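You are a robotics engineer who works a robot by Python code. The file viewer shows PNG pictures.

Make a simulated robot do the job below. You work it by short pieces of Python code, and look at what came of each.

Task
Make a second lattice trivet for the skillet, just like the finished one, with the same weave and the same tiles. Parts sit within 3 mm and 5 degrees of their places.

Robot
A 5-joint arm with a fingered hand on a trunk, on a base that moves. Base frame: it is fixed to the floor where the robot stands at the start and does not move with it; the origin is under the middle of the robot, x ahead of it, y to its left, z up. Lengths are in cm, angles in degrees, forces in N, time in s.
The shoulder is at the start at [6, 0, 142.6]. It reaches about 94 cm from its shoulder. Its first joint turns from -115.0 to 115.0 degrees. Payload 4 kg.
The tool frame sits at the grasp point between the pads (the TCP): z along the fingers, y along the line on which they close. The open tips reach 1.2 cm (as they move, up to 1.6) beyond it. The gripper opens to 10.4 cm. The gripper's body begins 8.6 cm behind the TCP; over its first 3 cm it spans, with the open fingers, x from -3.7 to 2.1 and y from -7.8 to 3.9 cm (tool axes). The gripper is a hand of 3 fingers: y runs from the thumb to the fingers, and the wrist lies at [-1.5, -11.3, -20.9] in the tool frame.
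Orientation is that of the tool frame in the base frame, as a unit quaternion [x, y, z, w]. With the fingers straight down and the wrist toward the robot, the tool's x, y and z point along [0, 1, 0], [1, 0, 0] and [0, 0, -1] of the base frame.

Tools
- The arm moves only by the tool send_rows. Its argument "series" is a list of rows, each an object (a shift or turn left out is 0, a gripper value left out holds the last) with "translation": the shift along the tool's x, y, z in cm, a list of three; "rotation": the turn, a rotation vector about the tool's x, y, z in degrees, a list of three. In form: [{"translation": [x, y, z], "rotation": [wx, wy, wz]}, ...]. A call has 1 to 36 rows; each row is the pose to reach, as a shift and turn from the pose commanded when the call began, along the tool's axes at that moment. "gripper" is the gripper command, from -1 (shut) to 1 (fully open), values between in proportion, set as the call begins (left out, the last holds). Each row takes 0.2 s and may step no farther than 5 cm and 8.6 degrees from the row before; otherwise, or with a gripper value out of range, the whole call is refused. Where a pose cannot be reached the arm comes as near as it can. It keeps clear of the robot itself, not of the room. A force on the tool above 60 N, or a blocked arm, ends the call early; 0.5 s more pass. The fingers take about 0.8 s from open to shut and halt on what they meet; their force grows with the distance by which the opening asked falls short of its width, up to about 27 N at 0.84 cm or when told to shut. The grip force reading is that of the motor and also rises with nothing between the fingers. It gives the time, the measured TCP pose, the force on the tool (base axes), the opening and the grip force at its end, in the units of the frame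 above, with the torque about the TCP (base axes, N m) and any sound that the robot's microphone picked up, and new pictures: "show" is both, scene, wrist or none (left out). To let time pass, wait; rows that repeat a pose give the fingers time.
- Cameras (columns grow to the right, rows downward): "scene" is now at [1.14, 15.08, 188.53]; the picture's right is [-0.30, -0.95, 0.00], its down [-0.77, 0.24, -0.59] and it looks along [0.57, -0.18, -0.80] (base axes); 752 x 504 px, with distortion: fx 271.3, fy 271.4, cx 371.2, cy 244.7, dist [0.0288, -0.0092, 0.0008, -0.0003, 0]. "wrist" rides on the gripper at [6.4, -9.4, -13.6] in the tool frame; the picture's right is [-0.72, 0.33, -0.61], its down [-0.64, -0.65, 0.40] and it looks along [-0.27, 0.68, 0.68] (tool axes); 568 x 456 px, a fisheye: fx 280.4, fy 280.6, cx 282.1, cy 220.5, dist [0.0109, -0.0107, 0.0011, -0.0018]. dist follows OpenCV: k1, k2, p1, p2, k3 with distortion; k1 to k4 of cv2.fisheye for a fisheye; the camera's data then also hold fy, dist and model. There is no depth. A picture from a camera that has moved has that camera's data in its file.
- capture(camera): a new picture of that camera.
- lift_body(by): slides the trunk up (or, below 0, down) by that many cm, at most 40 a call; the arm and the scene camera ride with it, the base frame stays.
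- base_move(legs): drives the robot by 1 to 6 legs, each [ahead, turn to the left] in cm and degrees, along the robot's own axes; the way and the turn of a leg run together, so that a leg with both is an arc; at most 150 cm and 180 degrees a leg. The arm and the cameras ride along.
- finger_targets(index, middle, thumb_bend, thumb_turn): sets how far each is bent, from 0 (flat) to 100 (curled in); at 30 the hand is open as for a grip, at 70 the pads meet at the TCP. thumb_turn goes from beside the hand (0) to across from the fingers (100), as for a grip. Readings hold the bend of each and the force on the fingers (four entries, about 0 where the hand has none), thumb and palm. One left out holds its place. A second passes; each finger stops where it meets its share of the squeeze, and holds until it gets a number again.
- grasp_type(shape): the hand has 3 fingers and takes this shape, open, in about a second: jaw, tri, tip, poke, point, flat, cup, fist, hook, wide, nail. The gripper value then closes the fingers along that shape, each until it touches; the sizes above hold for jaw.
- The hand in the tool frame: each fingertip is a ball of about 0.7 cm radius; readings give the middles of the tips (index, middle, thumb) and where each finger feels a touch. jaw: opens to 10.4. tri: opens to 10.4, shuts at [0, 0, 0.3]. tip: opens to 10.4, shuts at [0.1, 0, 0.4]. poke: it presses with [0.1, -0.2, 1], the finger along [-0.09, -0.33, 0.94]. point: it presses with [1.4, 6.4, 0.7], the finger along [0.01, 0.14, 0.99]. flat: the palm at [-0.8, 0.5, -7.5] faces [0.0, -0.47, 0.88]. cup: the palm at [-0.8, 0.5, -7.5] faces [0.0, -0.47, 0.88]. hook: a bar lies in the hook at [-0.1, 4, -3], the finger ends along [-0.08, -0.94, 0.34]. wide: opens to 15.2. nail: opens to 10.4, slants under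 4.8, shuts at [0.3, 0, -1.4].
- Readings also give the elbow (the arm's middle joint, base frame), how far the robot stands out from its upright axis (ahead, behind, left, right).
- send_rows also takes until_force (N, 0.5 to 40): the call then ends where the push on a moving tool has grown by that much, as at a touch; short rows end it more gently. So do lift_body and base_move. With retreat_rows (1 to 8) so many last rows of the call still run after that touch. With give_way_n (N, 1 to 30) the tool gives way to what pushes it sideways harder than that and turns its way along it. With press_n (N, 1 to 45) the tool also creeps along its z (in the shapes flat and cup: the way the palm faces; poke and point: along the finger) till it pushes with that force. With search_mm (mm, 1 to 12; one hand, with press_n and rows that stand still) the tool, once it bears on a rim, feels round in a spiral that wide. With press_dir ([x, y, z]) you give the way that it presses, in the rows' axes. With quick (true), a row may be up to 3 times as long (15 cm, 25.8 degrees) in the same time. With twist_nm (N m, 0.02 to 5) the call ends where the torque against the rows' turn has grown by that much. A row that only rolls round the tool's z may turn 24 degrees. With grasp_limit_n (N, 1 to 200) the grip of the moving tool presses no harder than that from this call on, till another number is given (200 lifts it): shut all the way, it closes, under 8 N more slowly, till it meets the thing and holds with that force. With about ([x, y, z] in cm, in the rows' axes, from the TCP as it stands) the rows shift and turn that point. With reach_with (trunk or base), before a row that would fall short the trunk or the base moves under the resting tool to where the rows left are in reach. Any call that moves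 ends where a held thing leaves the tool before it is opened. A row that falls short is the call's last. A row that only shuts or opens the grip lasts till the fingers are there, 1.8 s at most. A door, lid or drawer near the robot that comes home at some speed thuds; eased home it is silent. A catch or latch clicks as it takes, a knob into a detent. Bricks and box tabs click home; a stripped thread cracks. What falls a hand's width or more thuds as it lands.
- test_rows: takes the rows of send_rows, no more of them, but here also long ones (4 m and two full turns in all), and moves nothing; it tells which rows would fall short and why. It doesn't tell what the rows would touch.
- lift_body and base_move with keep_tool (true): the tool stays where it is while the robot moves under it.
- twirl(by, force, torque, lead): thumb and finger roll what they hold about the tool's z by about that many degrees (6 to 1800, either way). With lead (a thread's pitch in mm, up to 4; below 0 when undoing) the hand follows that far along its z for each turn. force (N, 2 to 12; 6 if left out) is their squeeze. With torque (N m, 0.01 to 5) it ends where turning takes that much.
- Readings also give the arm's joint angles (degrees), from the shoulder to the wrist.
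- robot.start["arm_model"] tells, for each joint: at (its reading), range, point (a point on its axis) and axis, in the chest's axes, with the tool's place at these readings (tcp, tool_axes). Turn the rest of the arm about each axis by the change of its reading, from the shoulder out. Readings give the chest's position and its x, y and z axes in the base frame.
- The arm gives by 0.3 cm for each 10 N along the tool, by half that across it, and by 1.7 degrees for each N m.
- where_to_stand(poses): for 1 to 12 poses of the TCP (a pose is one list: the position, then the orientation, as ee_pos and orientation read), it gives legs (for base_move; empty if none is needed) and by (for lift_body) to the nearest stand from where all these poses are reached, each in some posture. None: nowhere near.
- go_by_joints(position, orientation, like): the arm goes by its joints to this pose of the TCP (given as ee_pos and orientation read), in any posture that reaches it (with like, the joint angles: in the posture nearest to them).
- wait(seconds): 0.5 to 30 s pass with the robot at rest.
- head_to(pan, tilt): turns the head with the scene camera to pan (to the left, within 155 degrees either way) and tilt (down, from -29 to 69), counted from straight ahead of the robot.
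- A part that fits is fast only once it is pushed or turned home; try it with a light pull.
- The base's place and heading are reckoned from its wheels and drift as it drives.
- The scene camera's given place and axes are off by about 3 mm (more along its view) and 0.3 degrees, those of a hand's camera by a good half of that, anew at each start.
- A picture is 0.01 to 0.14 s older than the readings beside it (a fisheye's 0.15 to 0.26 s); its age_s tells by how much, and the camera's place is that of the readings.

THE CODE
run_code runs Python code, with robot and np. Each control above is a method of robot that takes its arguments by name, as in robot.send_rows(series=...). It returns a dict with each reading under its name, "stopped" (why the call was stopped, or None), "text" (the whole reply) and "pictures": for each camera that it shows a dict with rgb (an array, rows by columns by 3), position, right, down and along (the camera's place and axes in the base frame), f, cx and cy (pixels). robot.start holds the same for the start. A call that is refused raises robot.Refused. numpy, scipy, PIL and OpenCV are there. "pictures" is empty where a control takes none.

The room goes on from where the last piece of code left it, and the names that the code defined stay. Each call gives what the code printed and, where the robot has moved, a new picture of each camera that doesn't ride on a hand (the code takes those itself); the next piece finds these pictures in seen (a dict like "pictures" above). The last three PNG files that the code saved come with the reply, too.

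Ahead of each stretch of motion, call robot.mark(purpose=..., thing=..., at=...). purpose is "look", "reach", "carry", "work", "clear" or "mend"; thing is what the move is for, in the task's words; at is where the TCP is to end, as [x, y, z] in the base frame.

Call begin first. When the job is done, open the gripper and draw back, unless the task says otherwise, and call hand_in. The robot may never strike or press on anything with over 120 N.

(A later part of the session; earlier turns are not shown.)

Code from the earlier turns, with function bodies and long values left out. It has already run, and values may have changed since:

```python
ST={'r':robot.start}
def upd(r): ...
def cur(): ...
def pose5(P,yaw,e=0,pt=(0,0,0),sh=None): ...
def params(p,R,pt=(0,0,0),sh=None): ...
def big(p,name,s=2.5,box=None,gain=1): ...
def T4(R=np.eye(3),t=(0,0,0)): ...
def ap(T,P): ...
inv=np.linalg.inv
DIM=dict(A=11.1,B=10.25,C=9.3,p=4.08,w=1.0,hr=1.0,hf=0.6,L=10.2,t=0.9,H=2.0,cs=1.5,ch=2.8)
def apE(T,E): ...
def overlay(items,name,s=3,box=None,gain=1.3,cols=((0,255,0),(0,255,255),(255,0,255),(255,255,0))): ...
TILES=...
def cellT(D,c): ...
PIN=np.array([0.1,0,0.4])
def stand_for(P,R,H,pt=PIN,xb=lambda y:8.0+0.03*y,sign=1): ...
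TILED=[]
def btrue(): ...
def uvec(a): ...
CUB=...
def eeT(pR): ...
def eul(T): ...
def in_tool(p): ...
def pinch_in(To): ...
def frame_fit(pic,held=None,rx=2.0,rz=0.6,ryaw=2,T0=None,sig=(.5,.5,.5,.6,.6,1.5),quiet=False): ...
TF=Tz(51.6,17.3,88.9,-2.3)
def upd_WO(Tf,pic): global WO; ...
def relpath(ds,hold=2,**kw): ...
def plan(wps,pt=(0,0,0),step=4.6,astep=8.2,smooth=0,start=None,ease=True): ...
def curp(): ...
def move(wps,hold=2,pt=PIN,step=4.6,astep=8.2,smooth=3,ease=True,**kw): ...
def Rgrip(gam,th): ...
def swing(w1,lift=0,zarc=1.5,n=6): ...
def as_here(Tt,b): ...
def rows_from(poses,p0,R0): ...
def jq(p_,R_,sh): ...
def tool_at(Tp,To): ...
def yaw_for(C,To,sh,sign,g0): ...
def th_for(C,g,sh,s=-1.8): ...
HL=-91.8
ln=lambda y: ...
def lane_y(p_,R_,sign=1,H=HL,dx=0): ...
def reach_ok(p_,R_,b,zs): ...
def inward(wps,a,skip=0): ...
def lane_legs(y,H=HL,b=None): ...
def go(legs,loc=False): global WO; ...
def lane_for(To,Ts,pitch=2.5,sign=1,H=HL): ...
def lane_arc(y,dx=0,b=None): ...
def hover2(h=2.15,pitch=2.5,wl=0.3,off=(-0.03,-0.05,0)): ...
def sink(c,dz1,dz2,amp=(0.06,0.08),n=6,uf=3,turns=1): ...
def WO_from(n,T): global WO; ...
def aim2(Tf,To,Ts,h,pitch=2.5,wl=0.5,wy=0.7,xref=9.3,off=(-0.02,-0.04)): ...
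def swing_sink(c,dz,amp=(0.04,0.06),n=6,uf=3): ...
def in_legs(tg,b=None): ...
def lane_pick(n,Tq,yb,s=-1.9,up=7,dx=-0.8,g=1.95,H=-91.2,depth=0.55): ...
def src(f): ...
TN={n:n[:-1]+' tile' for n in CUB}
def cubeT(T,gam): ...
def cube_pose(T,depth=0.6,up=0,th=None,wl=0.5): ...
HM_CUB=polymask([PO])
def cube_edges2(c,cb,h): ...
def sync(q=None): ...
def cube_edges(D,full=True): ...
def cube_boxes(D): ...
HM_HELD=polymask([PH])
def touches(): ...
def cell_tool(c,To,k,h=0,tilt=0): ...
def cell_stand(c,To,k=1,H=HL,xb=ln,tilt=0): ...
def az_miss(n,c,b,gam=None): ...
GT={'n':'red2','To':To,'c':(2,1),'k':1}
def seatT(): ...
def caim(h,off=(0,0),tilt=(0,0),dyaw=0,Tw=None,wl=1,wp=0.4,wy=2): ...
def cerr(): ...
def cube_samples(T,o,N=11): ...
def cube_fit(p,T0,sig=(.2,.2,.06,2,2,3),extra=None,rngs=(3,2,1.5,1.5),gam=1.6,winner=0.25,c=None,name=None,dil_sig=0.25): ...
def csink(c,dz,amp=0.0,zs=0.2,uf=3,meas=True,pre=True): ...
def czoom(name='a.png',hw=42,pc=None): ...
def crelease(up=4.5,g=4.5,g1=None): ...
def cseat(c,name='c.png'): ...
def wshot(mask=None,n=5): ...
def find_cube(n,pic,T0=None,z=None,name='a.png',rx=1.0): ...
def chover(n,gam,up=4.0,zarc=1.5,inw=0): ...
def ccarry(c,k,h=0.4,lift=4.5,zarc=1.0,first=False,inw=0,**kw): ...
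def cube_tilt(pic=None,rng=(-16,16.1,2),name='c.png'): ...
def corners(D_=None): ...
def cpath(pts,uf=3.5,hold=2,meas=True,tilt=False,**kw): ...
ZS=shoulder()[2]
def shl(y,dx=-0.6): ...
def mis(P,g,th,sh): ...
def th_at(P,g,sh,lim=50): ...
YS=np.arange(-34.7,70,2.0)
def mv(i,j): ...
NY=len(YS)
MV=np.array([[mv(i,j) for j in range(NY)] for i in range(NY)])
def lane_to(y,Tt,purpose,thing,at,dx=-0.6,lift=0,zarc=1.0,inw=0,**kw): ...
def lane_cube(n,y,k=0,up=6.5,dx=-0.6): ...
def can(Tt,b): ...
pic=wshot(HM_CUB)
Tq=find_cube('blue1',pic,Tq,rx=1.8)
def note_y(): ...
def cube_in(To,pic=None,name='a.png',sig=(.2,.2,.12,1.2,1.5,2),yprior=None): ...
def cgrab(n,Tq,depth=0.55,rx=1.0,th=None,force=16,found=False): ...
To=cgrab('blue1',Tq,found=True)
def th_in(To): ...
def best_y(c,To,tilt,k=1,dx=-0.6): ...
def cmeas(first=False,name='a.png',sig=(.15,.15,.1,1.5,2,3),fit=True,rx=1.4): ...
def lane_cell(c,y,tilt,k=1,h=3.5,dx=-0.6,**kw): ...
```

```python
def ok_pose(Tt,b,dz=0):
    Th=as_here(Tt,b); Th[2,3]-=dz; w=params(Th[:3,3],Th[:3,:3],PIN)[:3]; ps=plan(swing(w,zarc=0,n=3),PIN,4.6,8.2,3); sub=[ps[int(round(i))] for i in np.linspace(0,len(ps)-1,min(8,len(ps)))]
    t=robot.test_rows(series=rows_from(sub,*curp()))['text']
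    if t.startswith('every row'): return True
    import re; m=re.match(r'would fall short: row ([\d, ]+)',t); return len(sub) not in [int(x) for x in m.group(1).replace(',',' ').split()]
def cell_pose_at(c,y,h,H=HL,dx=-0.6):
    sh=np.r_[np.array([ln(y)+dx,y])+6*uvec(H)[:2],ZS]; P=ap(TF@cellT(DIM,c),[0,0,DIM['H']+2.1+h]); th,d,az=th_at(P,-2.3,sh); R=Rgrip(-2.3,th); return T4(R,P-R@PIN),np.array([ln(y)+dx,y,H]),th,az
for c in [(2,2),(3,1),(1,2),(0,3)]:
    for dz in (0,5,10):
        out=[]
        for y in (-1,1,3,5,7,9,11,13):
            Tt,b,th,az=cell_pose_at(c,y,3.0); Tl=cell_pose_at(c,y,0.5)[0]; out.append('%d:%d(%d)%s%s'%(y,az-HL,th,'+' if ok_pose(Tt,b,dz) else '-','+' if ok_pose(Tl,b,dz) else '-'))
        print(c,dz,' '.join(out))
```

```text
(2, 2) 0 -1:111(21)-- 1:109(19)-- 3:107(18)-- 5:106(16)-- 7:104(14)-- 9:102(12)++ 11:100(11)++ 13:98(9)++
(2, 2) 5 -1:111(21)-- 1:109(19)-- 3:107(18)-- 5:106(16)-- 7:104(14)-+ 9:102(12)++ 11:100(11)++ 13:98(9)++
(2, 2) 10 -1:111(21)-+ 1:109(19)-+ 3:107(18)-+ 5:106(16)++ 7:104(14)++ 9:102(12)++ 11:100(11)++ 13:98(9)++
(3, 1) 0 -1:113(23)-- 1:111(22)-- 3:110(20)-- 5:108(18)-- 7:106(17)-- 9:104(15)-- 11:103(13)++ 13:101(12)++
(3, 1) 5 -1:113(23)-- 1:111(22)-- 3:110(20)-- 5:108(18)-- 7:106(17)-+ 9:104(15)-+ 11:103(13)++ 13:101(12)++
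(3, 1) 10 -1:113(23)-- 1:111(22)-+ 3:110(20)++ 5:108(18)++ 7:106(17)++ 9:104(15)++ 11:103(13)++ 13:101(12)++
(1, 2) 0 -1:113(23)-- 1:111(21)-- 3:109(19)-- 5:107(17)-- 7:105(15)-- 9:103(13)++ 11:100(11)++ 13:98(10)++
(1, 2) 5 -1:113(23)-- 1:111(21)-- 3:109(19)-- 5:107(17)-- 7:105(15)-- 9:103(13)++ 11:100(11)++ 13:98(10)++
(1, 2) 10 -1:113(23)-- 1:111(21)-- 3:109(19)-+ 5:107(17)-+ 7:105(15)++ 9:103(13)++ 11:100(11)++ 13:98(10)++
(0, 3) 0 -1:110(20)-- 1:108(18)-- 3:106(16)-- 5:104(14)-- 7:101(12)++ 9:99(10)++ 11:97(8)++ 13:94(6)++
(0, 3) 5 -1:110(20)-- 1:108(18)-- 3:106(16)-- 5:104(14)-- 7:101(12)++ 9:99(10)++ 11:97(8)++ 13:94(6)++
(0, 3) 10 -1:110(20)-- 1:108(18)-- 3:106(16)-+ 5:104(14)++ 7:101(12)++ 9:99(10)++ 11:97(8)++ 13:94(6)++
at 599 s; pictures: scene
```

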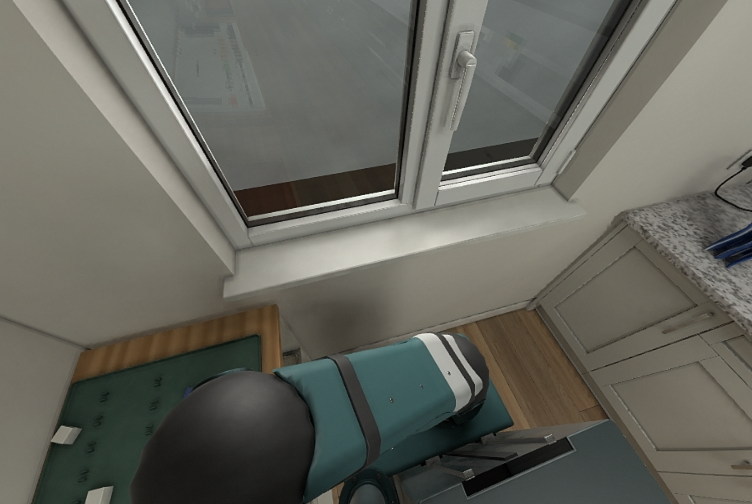

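```python
def replan(held=None,th_held=None,y0=None,endy=-20,top=5,azmax=10.8):
    y0=btrue()[1] if y0 is None else y0; i0=int(np.argmin(abs(YS-y0))); free=[c for c in TILES if c not in TILED]; PK={}; PL={}
    for n,v in CUB.items():
        for i,y in enumerate(YS):
            for k in (-1,0,1):
                o=th_at(np.r_[v[:2],90.4],v[2]+90*k,shl(y))
                if n!=held and o and -30<=o[0]<=35 and 30<o[1]<66.5 and o[2]<azmax: PK[n,i]=(v[2]+90*k,)+o
    if held: PK[held,i0]=(0,th_held,50,0)
    for c in free:
        for i,y in enumerate(YS):
            o=th_at(ap(TF@cellT(DIM,c),[0,0,4]),-2.3,shl(y))
            if o and -33<=o[0]<=38 and 30<o[1]<66.5 and o[2]<azmax: PL[c,i]=o
    lanec=[n for n in CUB if any((n,i) in PK for i in range(NY))]; OPT={}
    for n in lanec:
        for c in free:
            if TILES[c]==n[:-1]:
                OPT[n,c]=[(i,j,mv(i,j)+0.5*abs(abs(t)-5.2)+0.03*max(0,abs(PK[n,i][1])-20)+0.3*max(0,PK[n,i][2]-65)+0.3*max(0,33-PL[c,j][1])+0.5*max(0,-28-YS[i]),-t) for i in range(NY) if (n,i) in PK for j in range(NY) if (c,j) in PL for t in [PL[c,j][0]-PK[n,i][1]] if abs(t)<=7.2]
    states={(frozenset(),frozenset(TILED)):{i0:(0,[])}}
    for step in range(len(lanec)):
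        new={}
        for (dn,dc),tab in states.items():
            ks=list(tab); M=np.array([tab[k][0] for k in ks])[:,None]+MV[ks]; bi=M.argmin(0); bc=M.min(0)
            for (n,c),L in OPT.items():
                if n in dn or c in dc or (held and step==0 and n!=held): continue
                nb=1.5*(((c[0]-1,c[1]) in dc) or ((c[0]+1,c[1]) in dc)); d=new.setdefault((dn|{n},dc|{c}),{})
                for i,j,cost,t in L:
                    v=bc[i]+cost+nb
                    if j not in d or v<d[j][0]: d[j]=(v,tab[ks[bi[i]]][1]+[(n,int(round(YS[i])),int(PK[n,i][1]),c,int(round(YS[j])),round(t,1))])
        states={k:v for k,v in new.items() if v}
    res=[]
    for k,tab in states.items():
        v,pth=min((tab[j][0]+abs(YS[j]-endy)/14,tab[j][1]) for j in tab); res.append((float(round(v,1)),pth,[c for c in free if c not in k[1]]))
    for x in sorted(res,key=lambda x:x[0])[:top]: print(x)
replan('blue1',10.4)
```

```text
(36.1, [('blue1', -27, 10, (2, 2), 17, 4.5), ('blue3', 17, 6, (1, 1), 17, -2.8), ('white3', 17, 6, (3, 0), 17, -5.5), ('white2', 3, -15, (0, 3), 29, -5.8), ('red1', 29, 16, (1, 2), 11, 4.9), ('blue4', 11, -19, (0, 2), 37, -5.9)], [(0, 0), (3, 1)])
(36.4, [('blue1', -27, 10, (2, 2), 17, 4.5), ('white3', 17, 6, (3, 0), 17, -5.5), ('blue3', 17, 6, (3, 1), 13, -5.0), ('blue4', 13, -20, (0, 2), 39, -5.0), ('white2', 3, -15, (0, 3), 29, -5.8), ('red1', 29, 16, (1, 2), 11, 4.9)], [(0, 0), (1, 1)])
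(37.2, [('blue1', -27, 10, (2, 2), 17, 4.5), ('white3', 17, 6, (3, 0), 17, -5.5), ('blue3', 17, 6, (3, 1), 17, -1.8), ('white2', 3, -15, (0, 3), 29, -5.8), ('red1', 29, 16, (1, 2), 11, 4.9), ('blue4', 11, -19, (1, 1), 43, -5.3)], [(0, 0), (0, 2)])
(37.6, [('blue1', -27, 10, (3, 1), 17, 1.6), ('white3', 17, 6, (3, 0), 17, -5.5), ('blue3', 17, 6, (1, 1), 17, -2.8), ('white2', 3, -15, (0, 3), 29, -5.8), ('red1', 29, 16, (1, 2), 11, 4.9), ('blue4', 11, -19, (0, 2), 37, -5.9)], [(0, 0), (2, 2)])
(38.5, [('blue1', -27, 10, (2, 2), 17, 4.5), ('white3', 17, 6, (3, 0), 17, -5.5), ('white2', -15, -4, (0, 0), 31, -4.9), ('red1', 31, 15, (1, 2), 13, 5.6), ('blue3', 13, 8, (3, 1), 13, -3.1), ('blue4', 13, -20, (0, 2), 39, -5.0)], [(0, 3), (1, 1)])
at 599 s; pictures: none, as the robot has not moved
```

```python
lane_cell((2,2),16.3,3.8)
```

```text
arc [-42.51  -0.8 ] [  2.81  16.3  -91.11]
t 601.0 rows 6 at [ 64.1  -30.78  96.56] err [-0.26  0.01 -0.07] yaw 0.07 e 0.03 F [-0.6, -0.2, 0.2] ff [15.7, 0.0, 0.0, 0.0, 15.7, 0.0] w 2.48
legs [[-42.5, -0.8]] stopped None plan [  2.81  16.3  -91.11] odo [  3.05  16.52 -91.51]
loc score 0.42 inl 0.90 base true [  3.46  16.8  -91.66]
in hand: inl 0.81 n 60 dil 0.16 pinch in tile [-0.1   0.    2.01] angles [ 0.67  4.37 83.43] ys [0.02 0.02]
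frame: score 0.83 inl 0.79 n 954 odo [65.42 13.5  89.27] [ 0.11  0.07 -6.27]
tile vs cell: bottom x -0.83 y -0.39 above slats 3.48 | tilt x 0.6 y 4.5 yaw -0.3
base true [  3.52  15.9  -91.33] frame z 89.27
at 603 s; pictures: scene, a.png
```

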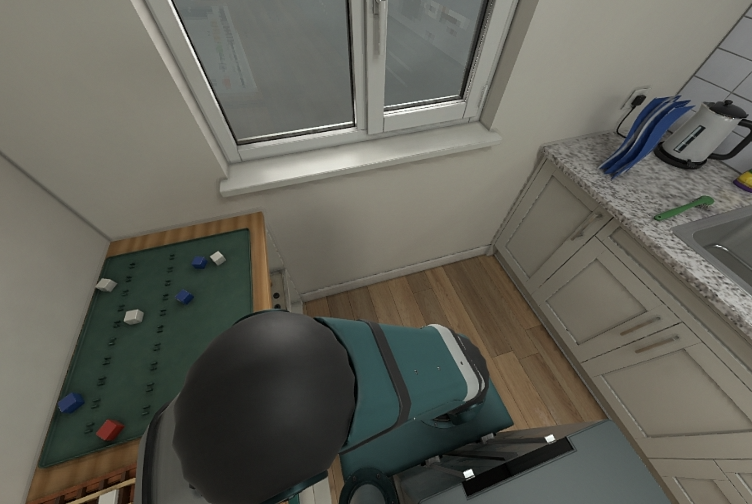

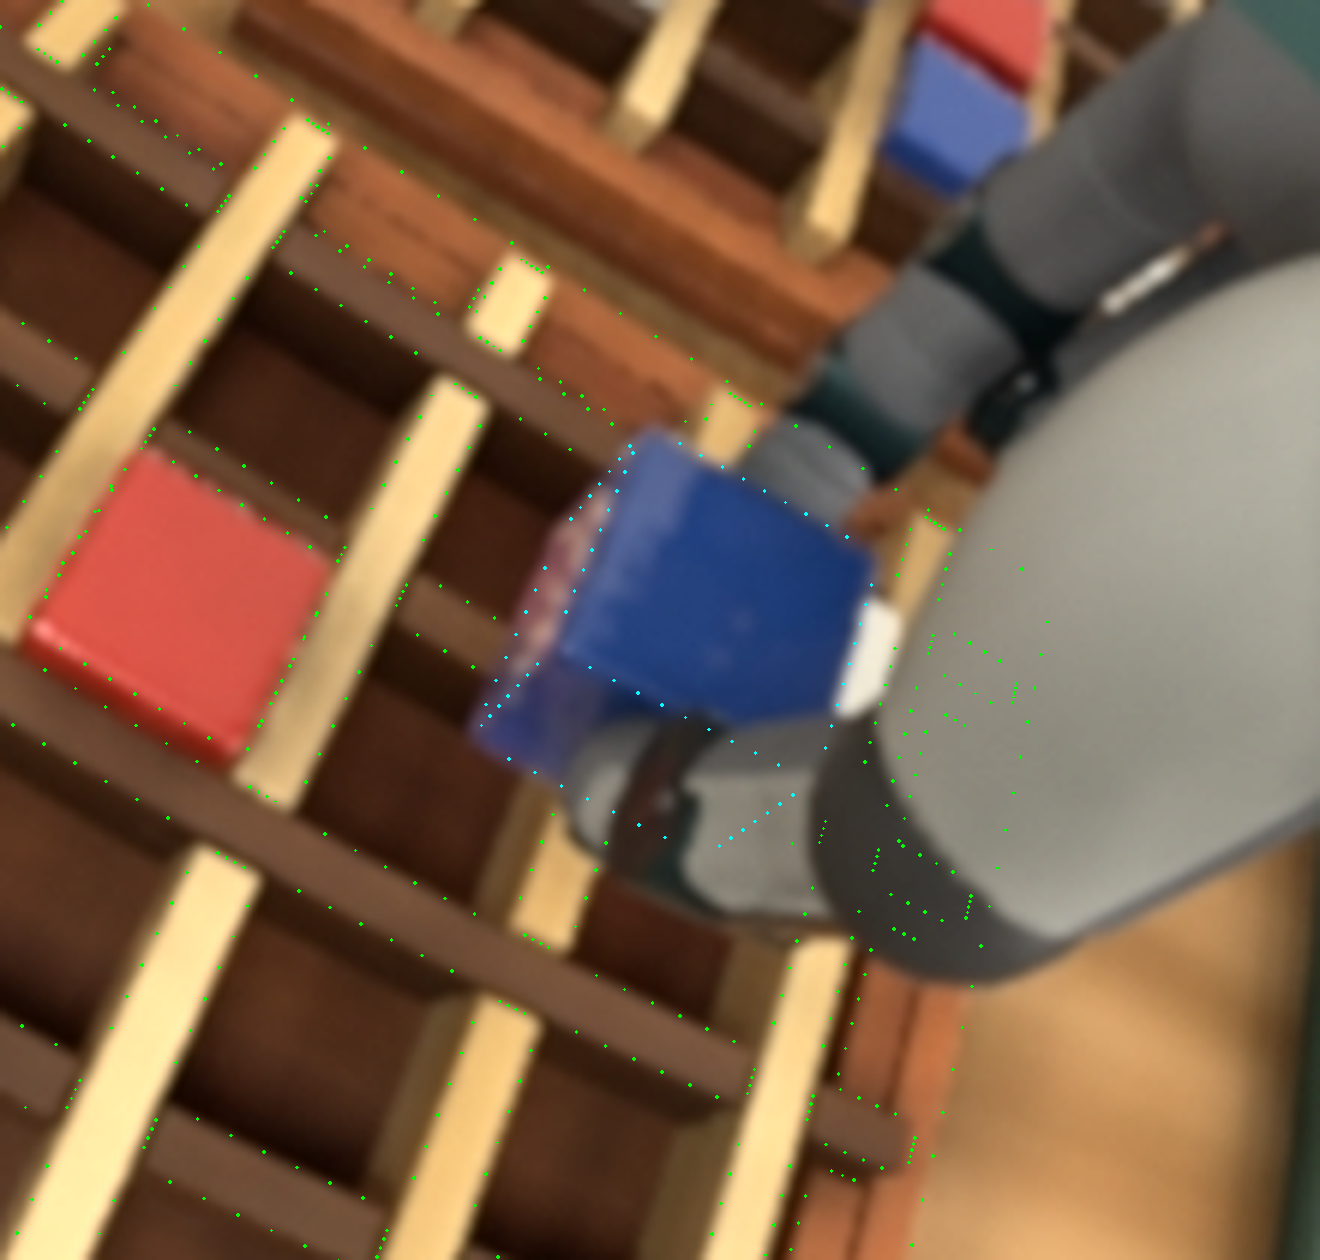

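```python
def chov(h=0.42,yc=-0.02):
    t=eul(GT['D'])[1]; s=np.sign(t)*min(1,abs(t)/4); w=caim(h,off=(-0.11*s,yc),tilt=(0,t),Tw=GT['Tw'],wl=1.5,wp=0.3)
    P=params(*cur(),PIN)[0]; up=P[2]-w[0][2]; pre=[(w[0]+[0,0,min(1.2,up*.5)],w[1],w[2])] if up>1 else []
    robot.mark(purpose='carry',thing=TN[GT['n']],at=list(w[0]-[0,0,h+1]))
    move(pre+[w],hold=1,step=1.2,smooth=0.6); cmeas(); corners()
chov(); czoom('b.png')
```

```text
aim: tilt x 0.0 y 4.0 yaw 0.0, wrist dist 38.4
t 604.9 rows 6 at [67.04 11.07 93.69] err [-0.16 -0.13  0.03] yaw -0.03 e -0.06 F [0.1, 0.5, -1.5] ff [15.6, 0.0, 0.0, 0.0, 15.6, 0.0] w 2.48
in hand: inl 0.59 n 64 dil 0.06 pinch in tile [-0.14  0.01  1.99] angles [ 0.06  4.96 82.94] ys [0.02 0.02 0.01]
frame: score 0.80 inl 0.79 n 887 odo [65.43 12.86 89.13] [ 0.1   0.04 -6.05]
tile vs cell: bottom x 0.47 y 0.04 above slats 0.58 | tilt x 0.0 y 5.1 yaw -1.0
bottom corners [[2.02, 1.54, 0.44], [1.97, -1.52, 0.44], [-1.08, -1.46, 0.71], [-1.02, 1.6, 0.71]] pinch [0.51 0.05 4.53]
at 605 s; pictures: scene, a.png, b.png
```

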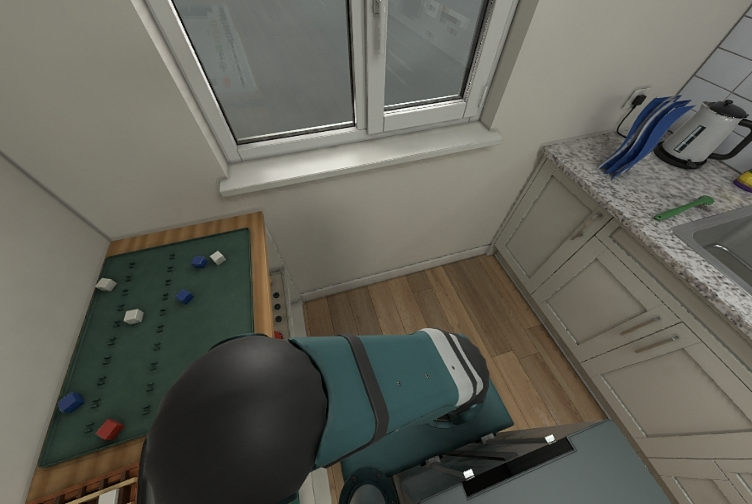

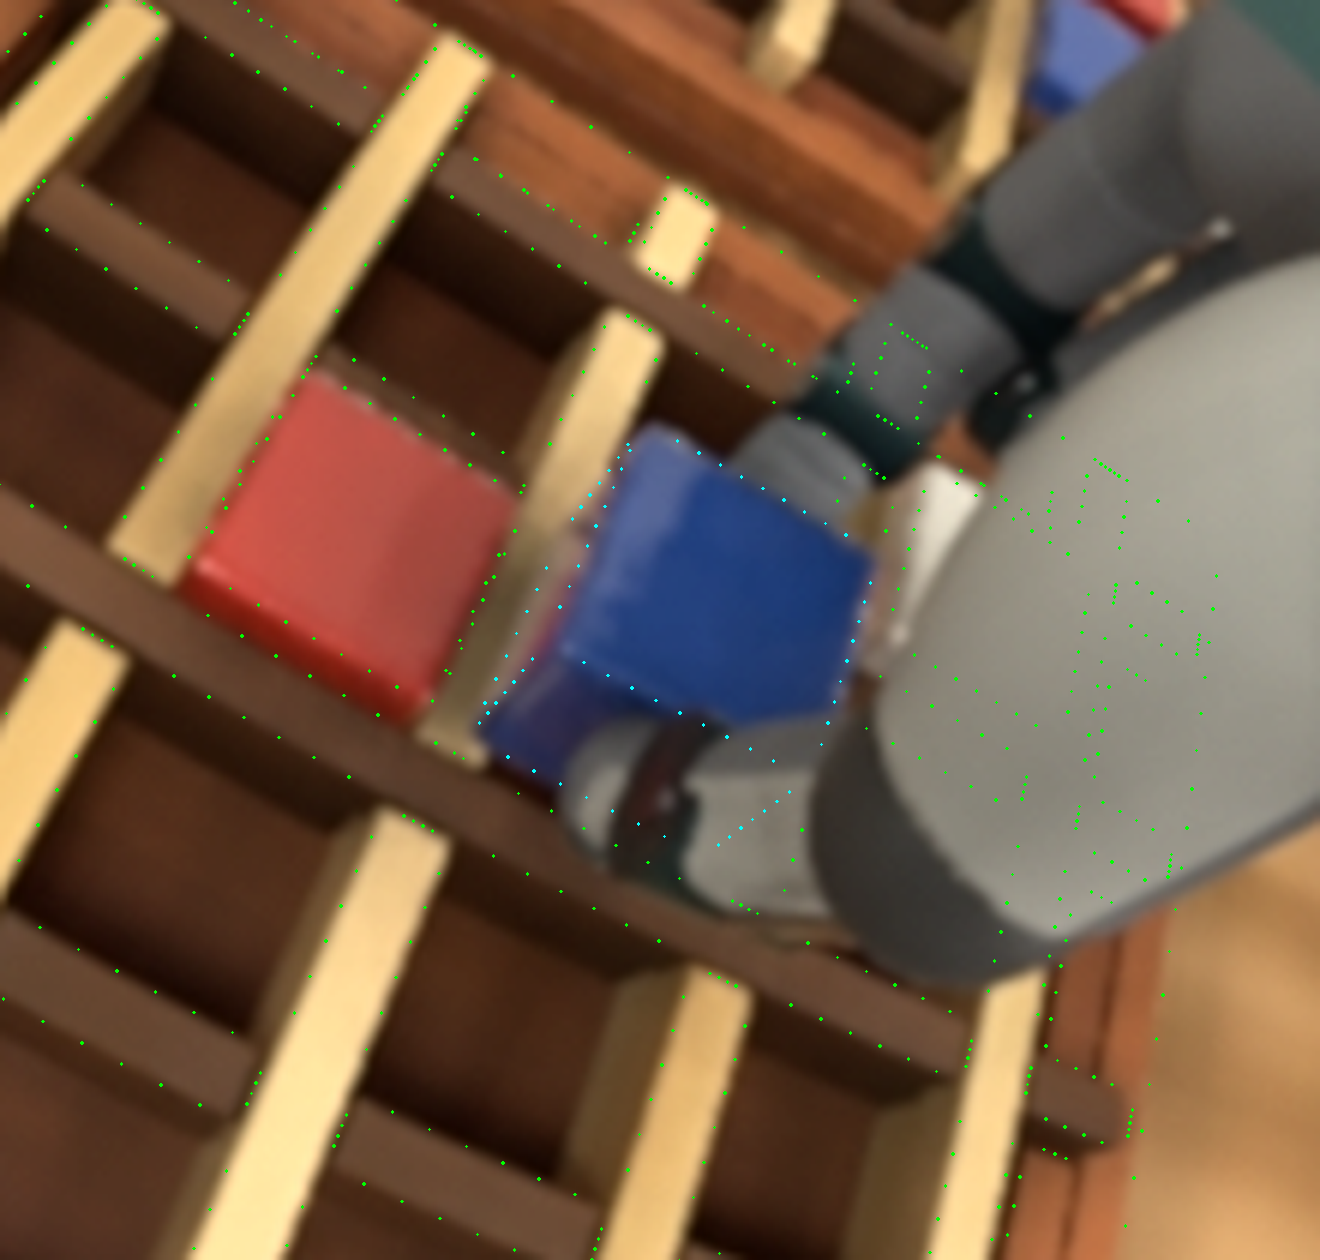

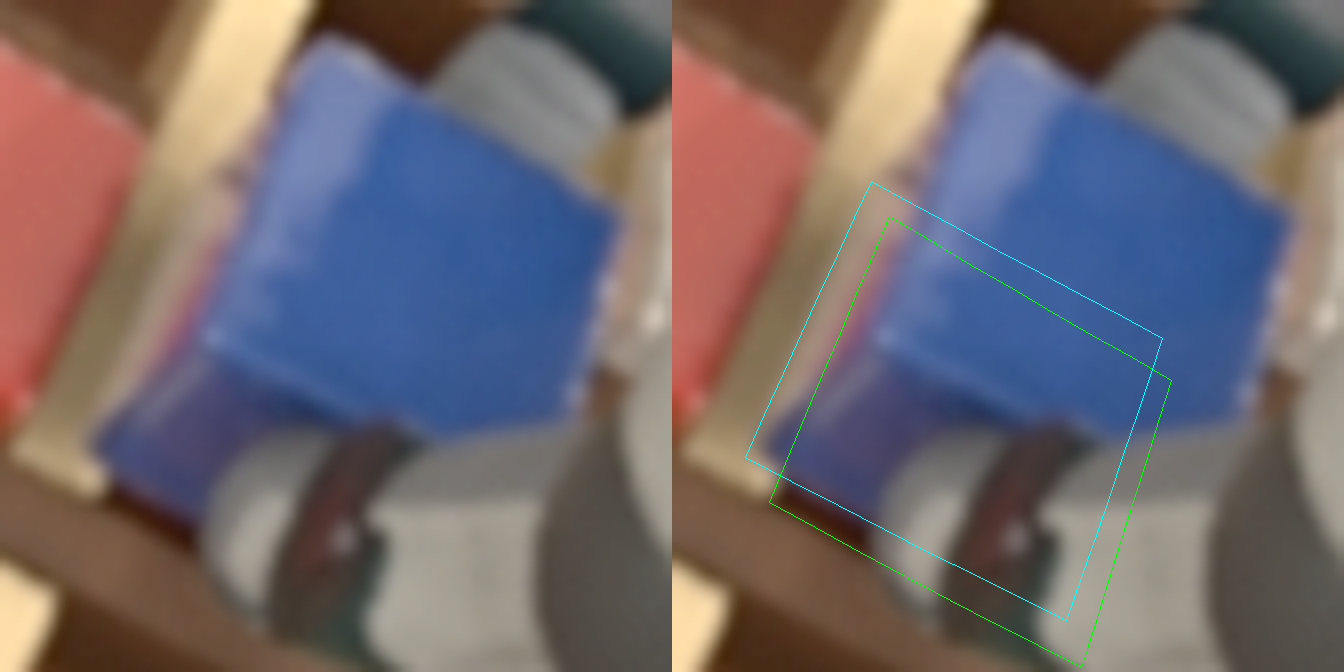

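```python
def cfix(To):
    GT['To']=To; cerr(); corners()
cfix(T4(t=[0.025,0,0])@GT['To0'])
def cto(pts,**kw):
    """bottom centre through these places (x, y, height above the slats) in the cell's axes"""
    b=GT['D'][:3,3]-[0,0,DIM['H']]; return cpath([np.array(v)-b for v in pts],**kw)
def cpath(pts,uf=3.5,hold=2,meas=True,tilt=False,fit=True,**kw):
    Rs=(GT['Tw']@seatT())[:3,:3]; pin=lambda:ap(inv(seatT())@inv(GT['Tf']),PIN); p0=pin(); r=relpath([Rs@np.array(v,float) for v in pts],until_force=uf,hold=hold,**kw)
    if meas:
        cmeas(sig=(.1,.1,.05,1,3 if tilt else 1.2,1.5),fit=fit and tilt!='wide')
        if tilt=='wide': cube_tilt(rng=(-20,20,2))
        print('moved in cell axes',pin()-p0,'asked',np.array(pts[-1])); corners()
    return r
r=cto([(0.15,0.0,0.5),(-0.12,-0.02,0.36),(-0.12,-0.02,0.18),(-0.12,-0.02,0.04)],fit=False); czoom('b.png')
```

```text
tile vs cell: bottom x 0.47 y 0.01 above slats 0.56 | tilt x -0.7 y 3.2 yaw -0.2
bottom corners [[2.0, 1.54, 0.46], [1.99, -1.52, 0.5], [-1.06, -1.52, 0.67], [-1.06, 1.54, 0.63]] pinch [0.51 0.05 4.53]
t 606.3 moved [-0.28 -0.56 -0.59] z 93.07 F [-0.38, 0.13, -0.06] ff [15.6, 0.0, 0.0, 0.0, 15.5, 0.0] w 2.48
frame: score 0.82 inl 0.77 n 860 odo [65.22 12.83 89.27] [ 0.07  0.1  -6.13]
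tile vs cell: bottom x -0.08 y -0.05 above slats -0.08 | tilt x -0.7 y 3.5 yaw -0.4
moved in cell axes [-0.53 -0.07 -0.65] asked [-0.59 -0.03 -0.52]
bottom corners [[1.46, 1.47, -0.2], [1.44, -1.59, -0.16], [-1.61, -1.57, 0.03], [-1.6, 1.49, -0.01]] pinch [-0.03 -0.02  3.89]
at 606 s; pictures: scene, a.png, b.png
```

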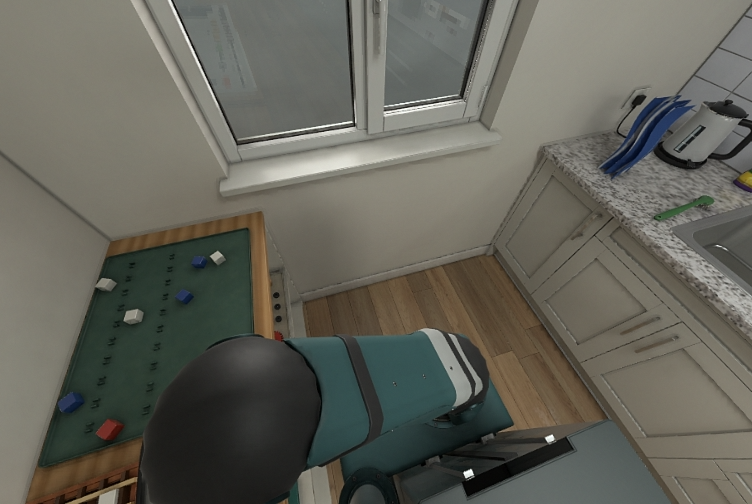

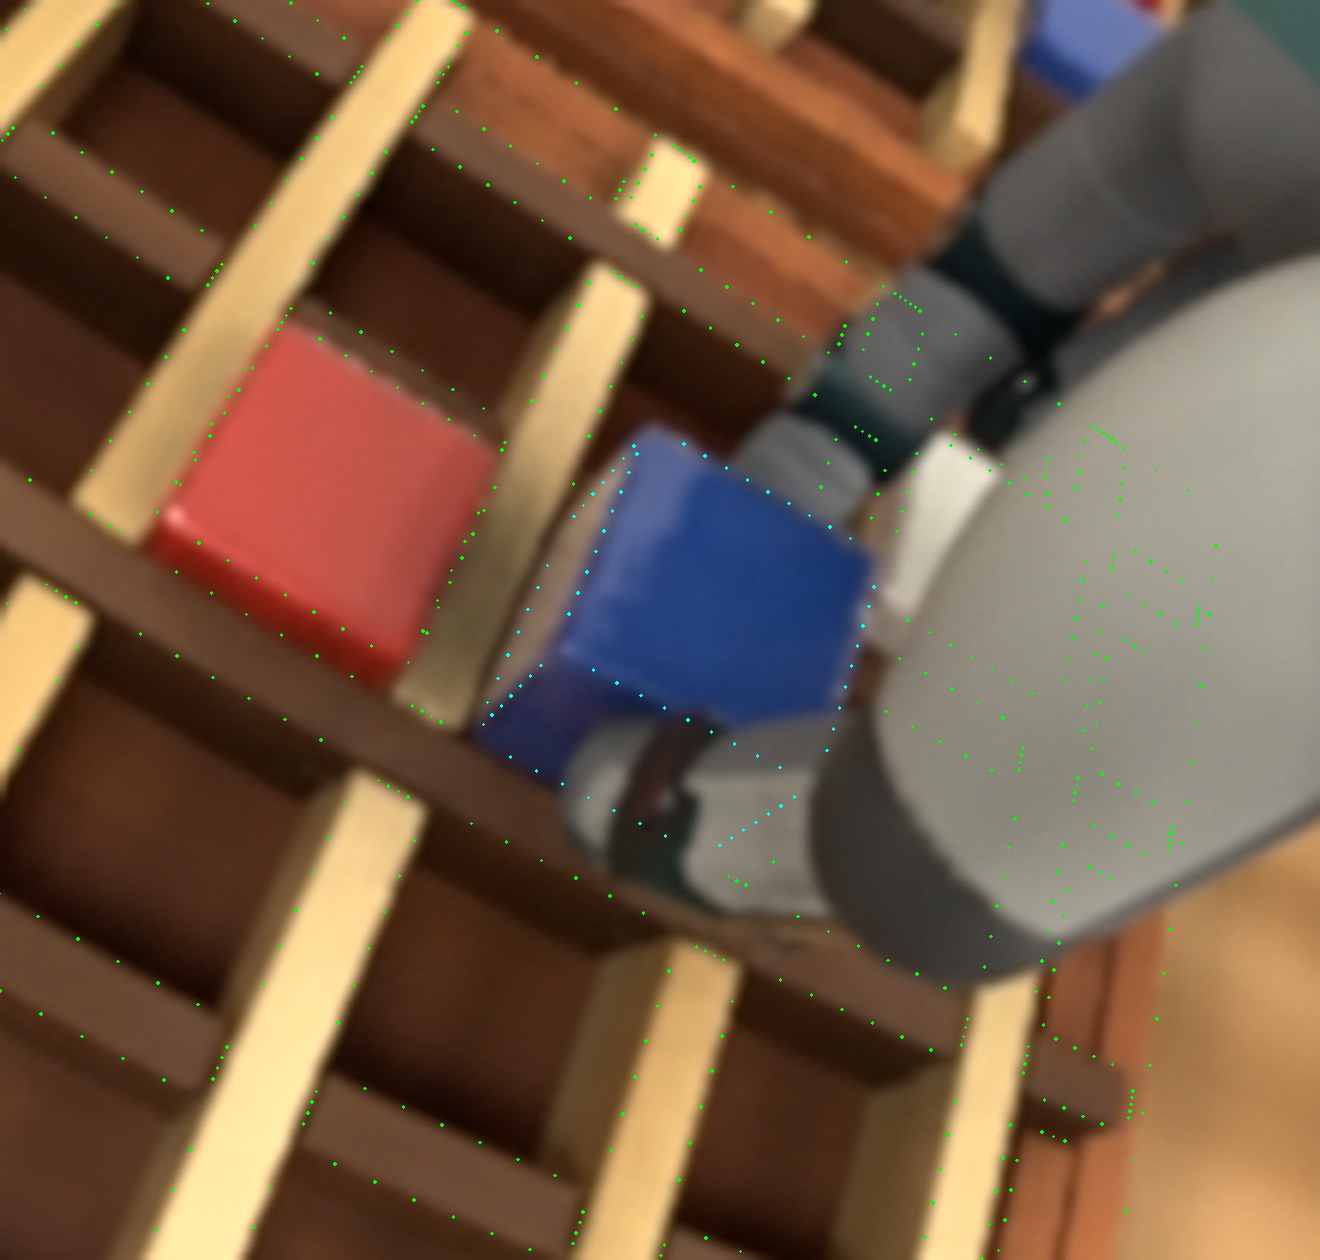

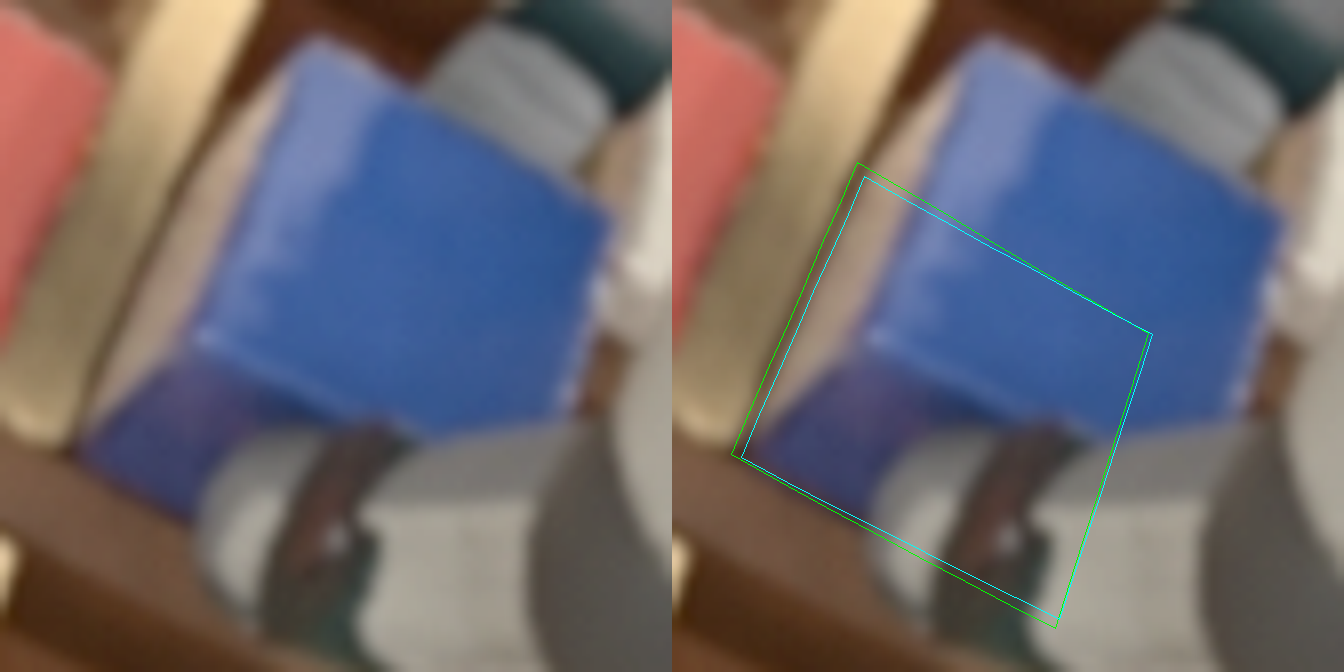

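```python
r=cto([(-0.02,-0.03,-0.06),(0.04,-0.02,-0.08),(0.04,-0.02,-0.25),(0.02,-0.02,-0.45),(0.0,-0.02,-0.65),(-0.02,-0.02,-0.85)],fit=False); czoom('b.png')
```

```text
t 608.1 moved [-0.16 -0.08 -0.79] z 92.36 F [2.33, -0.47, 0.69] ff [17.6, 0.0, 0.1, 0.0, 15.5, 0.1] w 2.52
frame: score 0.81 inl 0.73 n 846 odo [65.22 12.78 89.25] [-0.17 -0.09 -6.14]
tile vs cell: bottom x 0.02 y 0.01 above slats -0.86 | tilt x -0.7 y 3.3 yaw -0.3
moved in cell axes [ 0.09  0.07 -0.78] asked [ 0.06  0.03 -0.77]
bottom corners [[1.56, 1.54, -0.97], [1.55, -1.52, -0.93], [-1.51, -1.51, -0.76], [-1.5, 1.55, -0.8]] pinch [0.07 0.05 3.1 ]
at 608 s; pictures: scene, a.png, b.png
```

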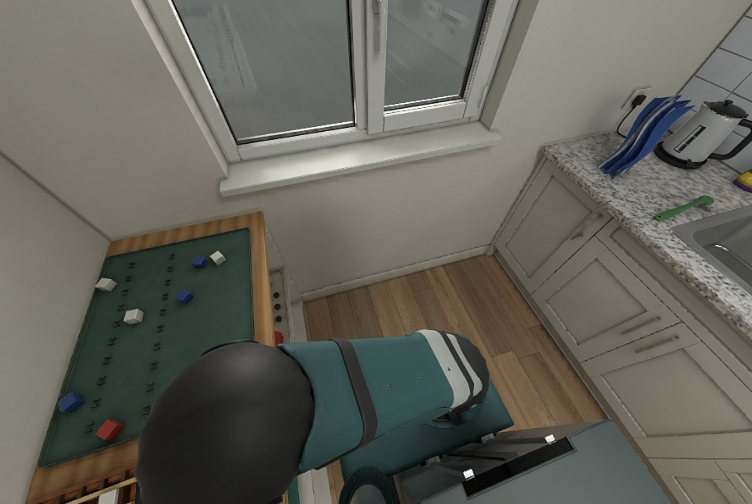

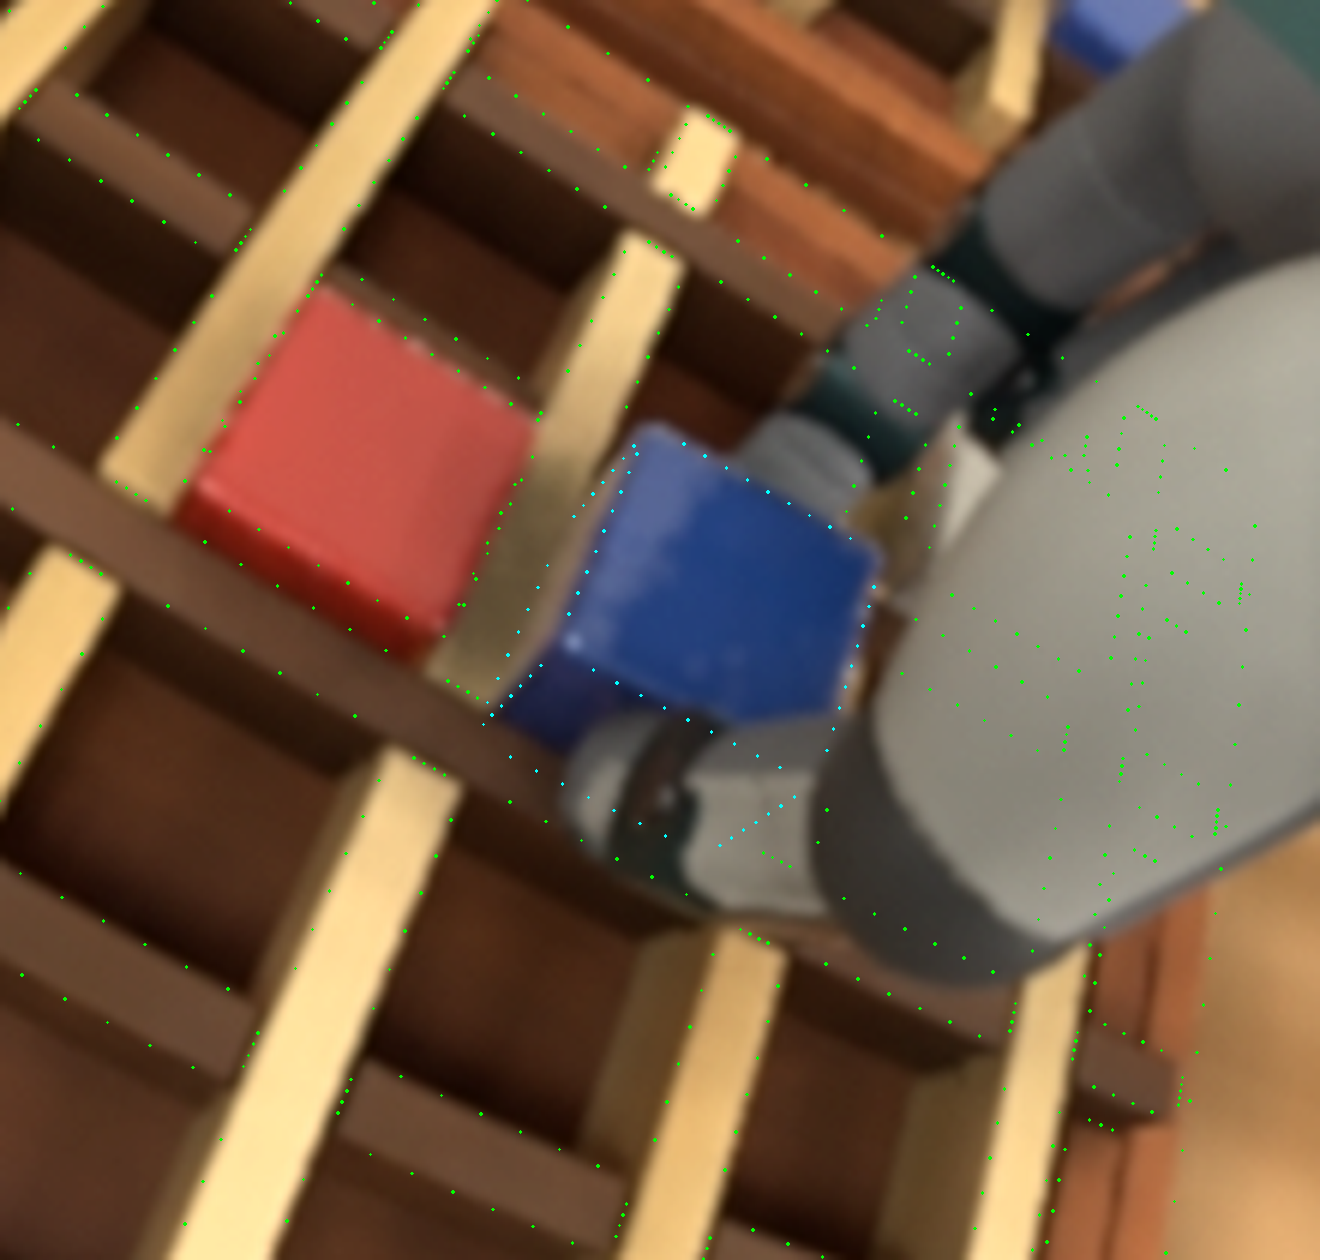

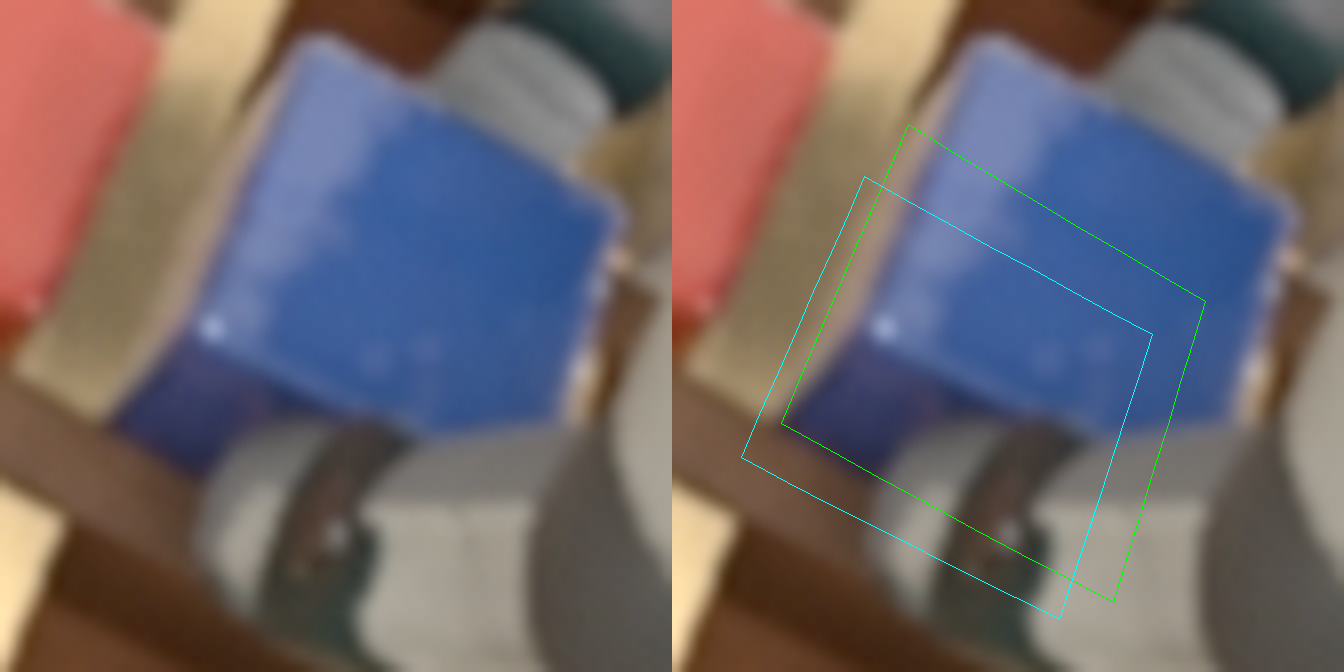

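```python
pic=crelease()
Tq=chover('white3',-59,zarc=1.5)
pic=wshot(HM_CUB); Tq=find_cube('white3',pic,Tq,rx=1.4); big(pic,'b.png',s=2,gain=1.3)
```

```text
base true [  3.66  16.72 -91.46] frame z 89.25
t 609.3 None w 4.5 gf 0.1 ff [0.0, 0.0, 0.1, 0.0, 0.0, 0.0] tips [[0.0, 2.98, 0.48], [-0.87, -0.33, -4.86], [0.03, -3.03, 0.25]] F [0.74, -0.33, 0.12]
t 610.5 rows 4 at [66.95 10.74 96.96] err [-0.    0.08  0.1 ] yaw -0.15 e 0.04 F [-0.4, 0.0, 0.0] ff [0.0, 0.0, 0.0, 0.1, 0.1, 0.1] w 4.54
frame: score 0.81 inl 0.80 n 1002 odo [65.35 12.77 89.38] [ 0.02  0.1  -6.26]
base true [  3.54  16.62 -91.34] frame z 89.38
tile (2, 2) offset [-0.   -0.    0.07] angles [-0.03 -0.57 -0.18] score 0.84 inl 1.00 n 19
theta 6.6 (free 6.6) err [-0. -0.  0.] wrist dist 64.2 [ 59.36 -54.19  90.41]
t 614.7 rows 19 at [ 59.7  -54.14  94.35] err [ 0.33  0.05 -0.05] yaw 0.21 e -0.11 F [0.0, 0.0, 0.2] ff [0.1, 0.0, 0.0, 0.0, 0.0, 0.0] w 4.54
white3 score 0.89 inl 0.94 n 47 [ 59.36 -53.72  88.56] [-0.02 -0.06 23.48] moved [0.21 0.42 0.2 ]
  on the mat: [ 59.34 -53.85  88.39] yaw 24.2 inl 0.90 n 65 true [ 50.21 -49.58  28.19]
at 615 s; pictures: scene, c.png, a.png, b.png
```

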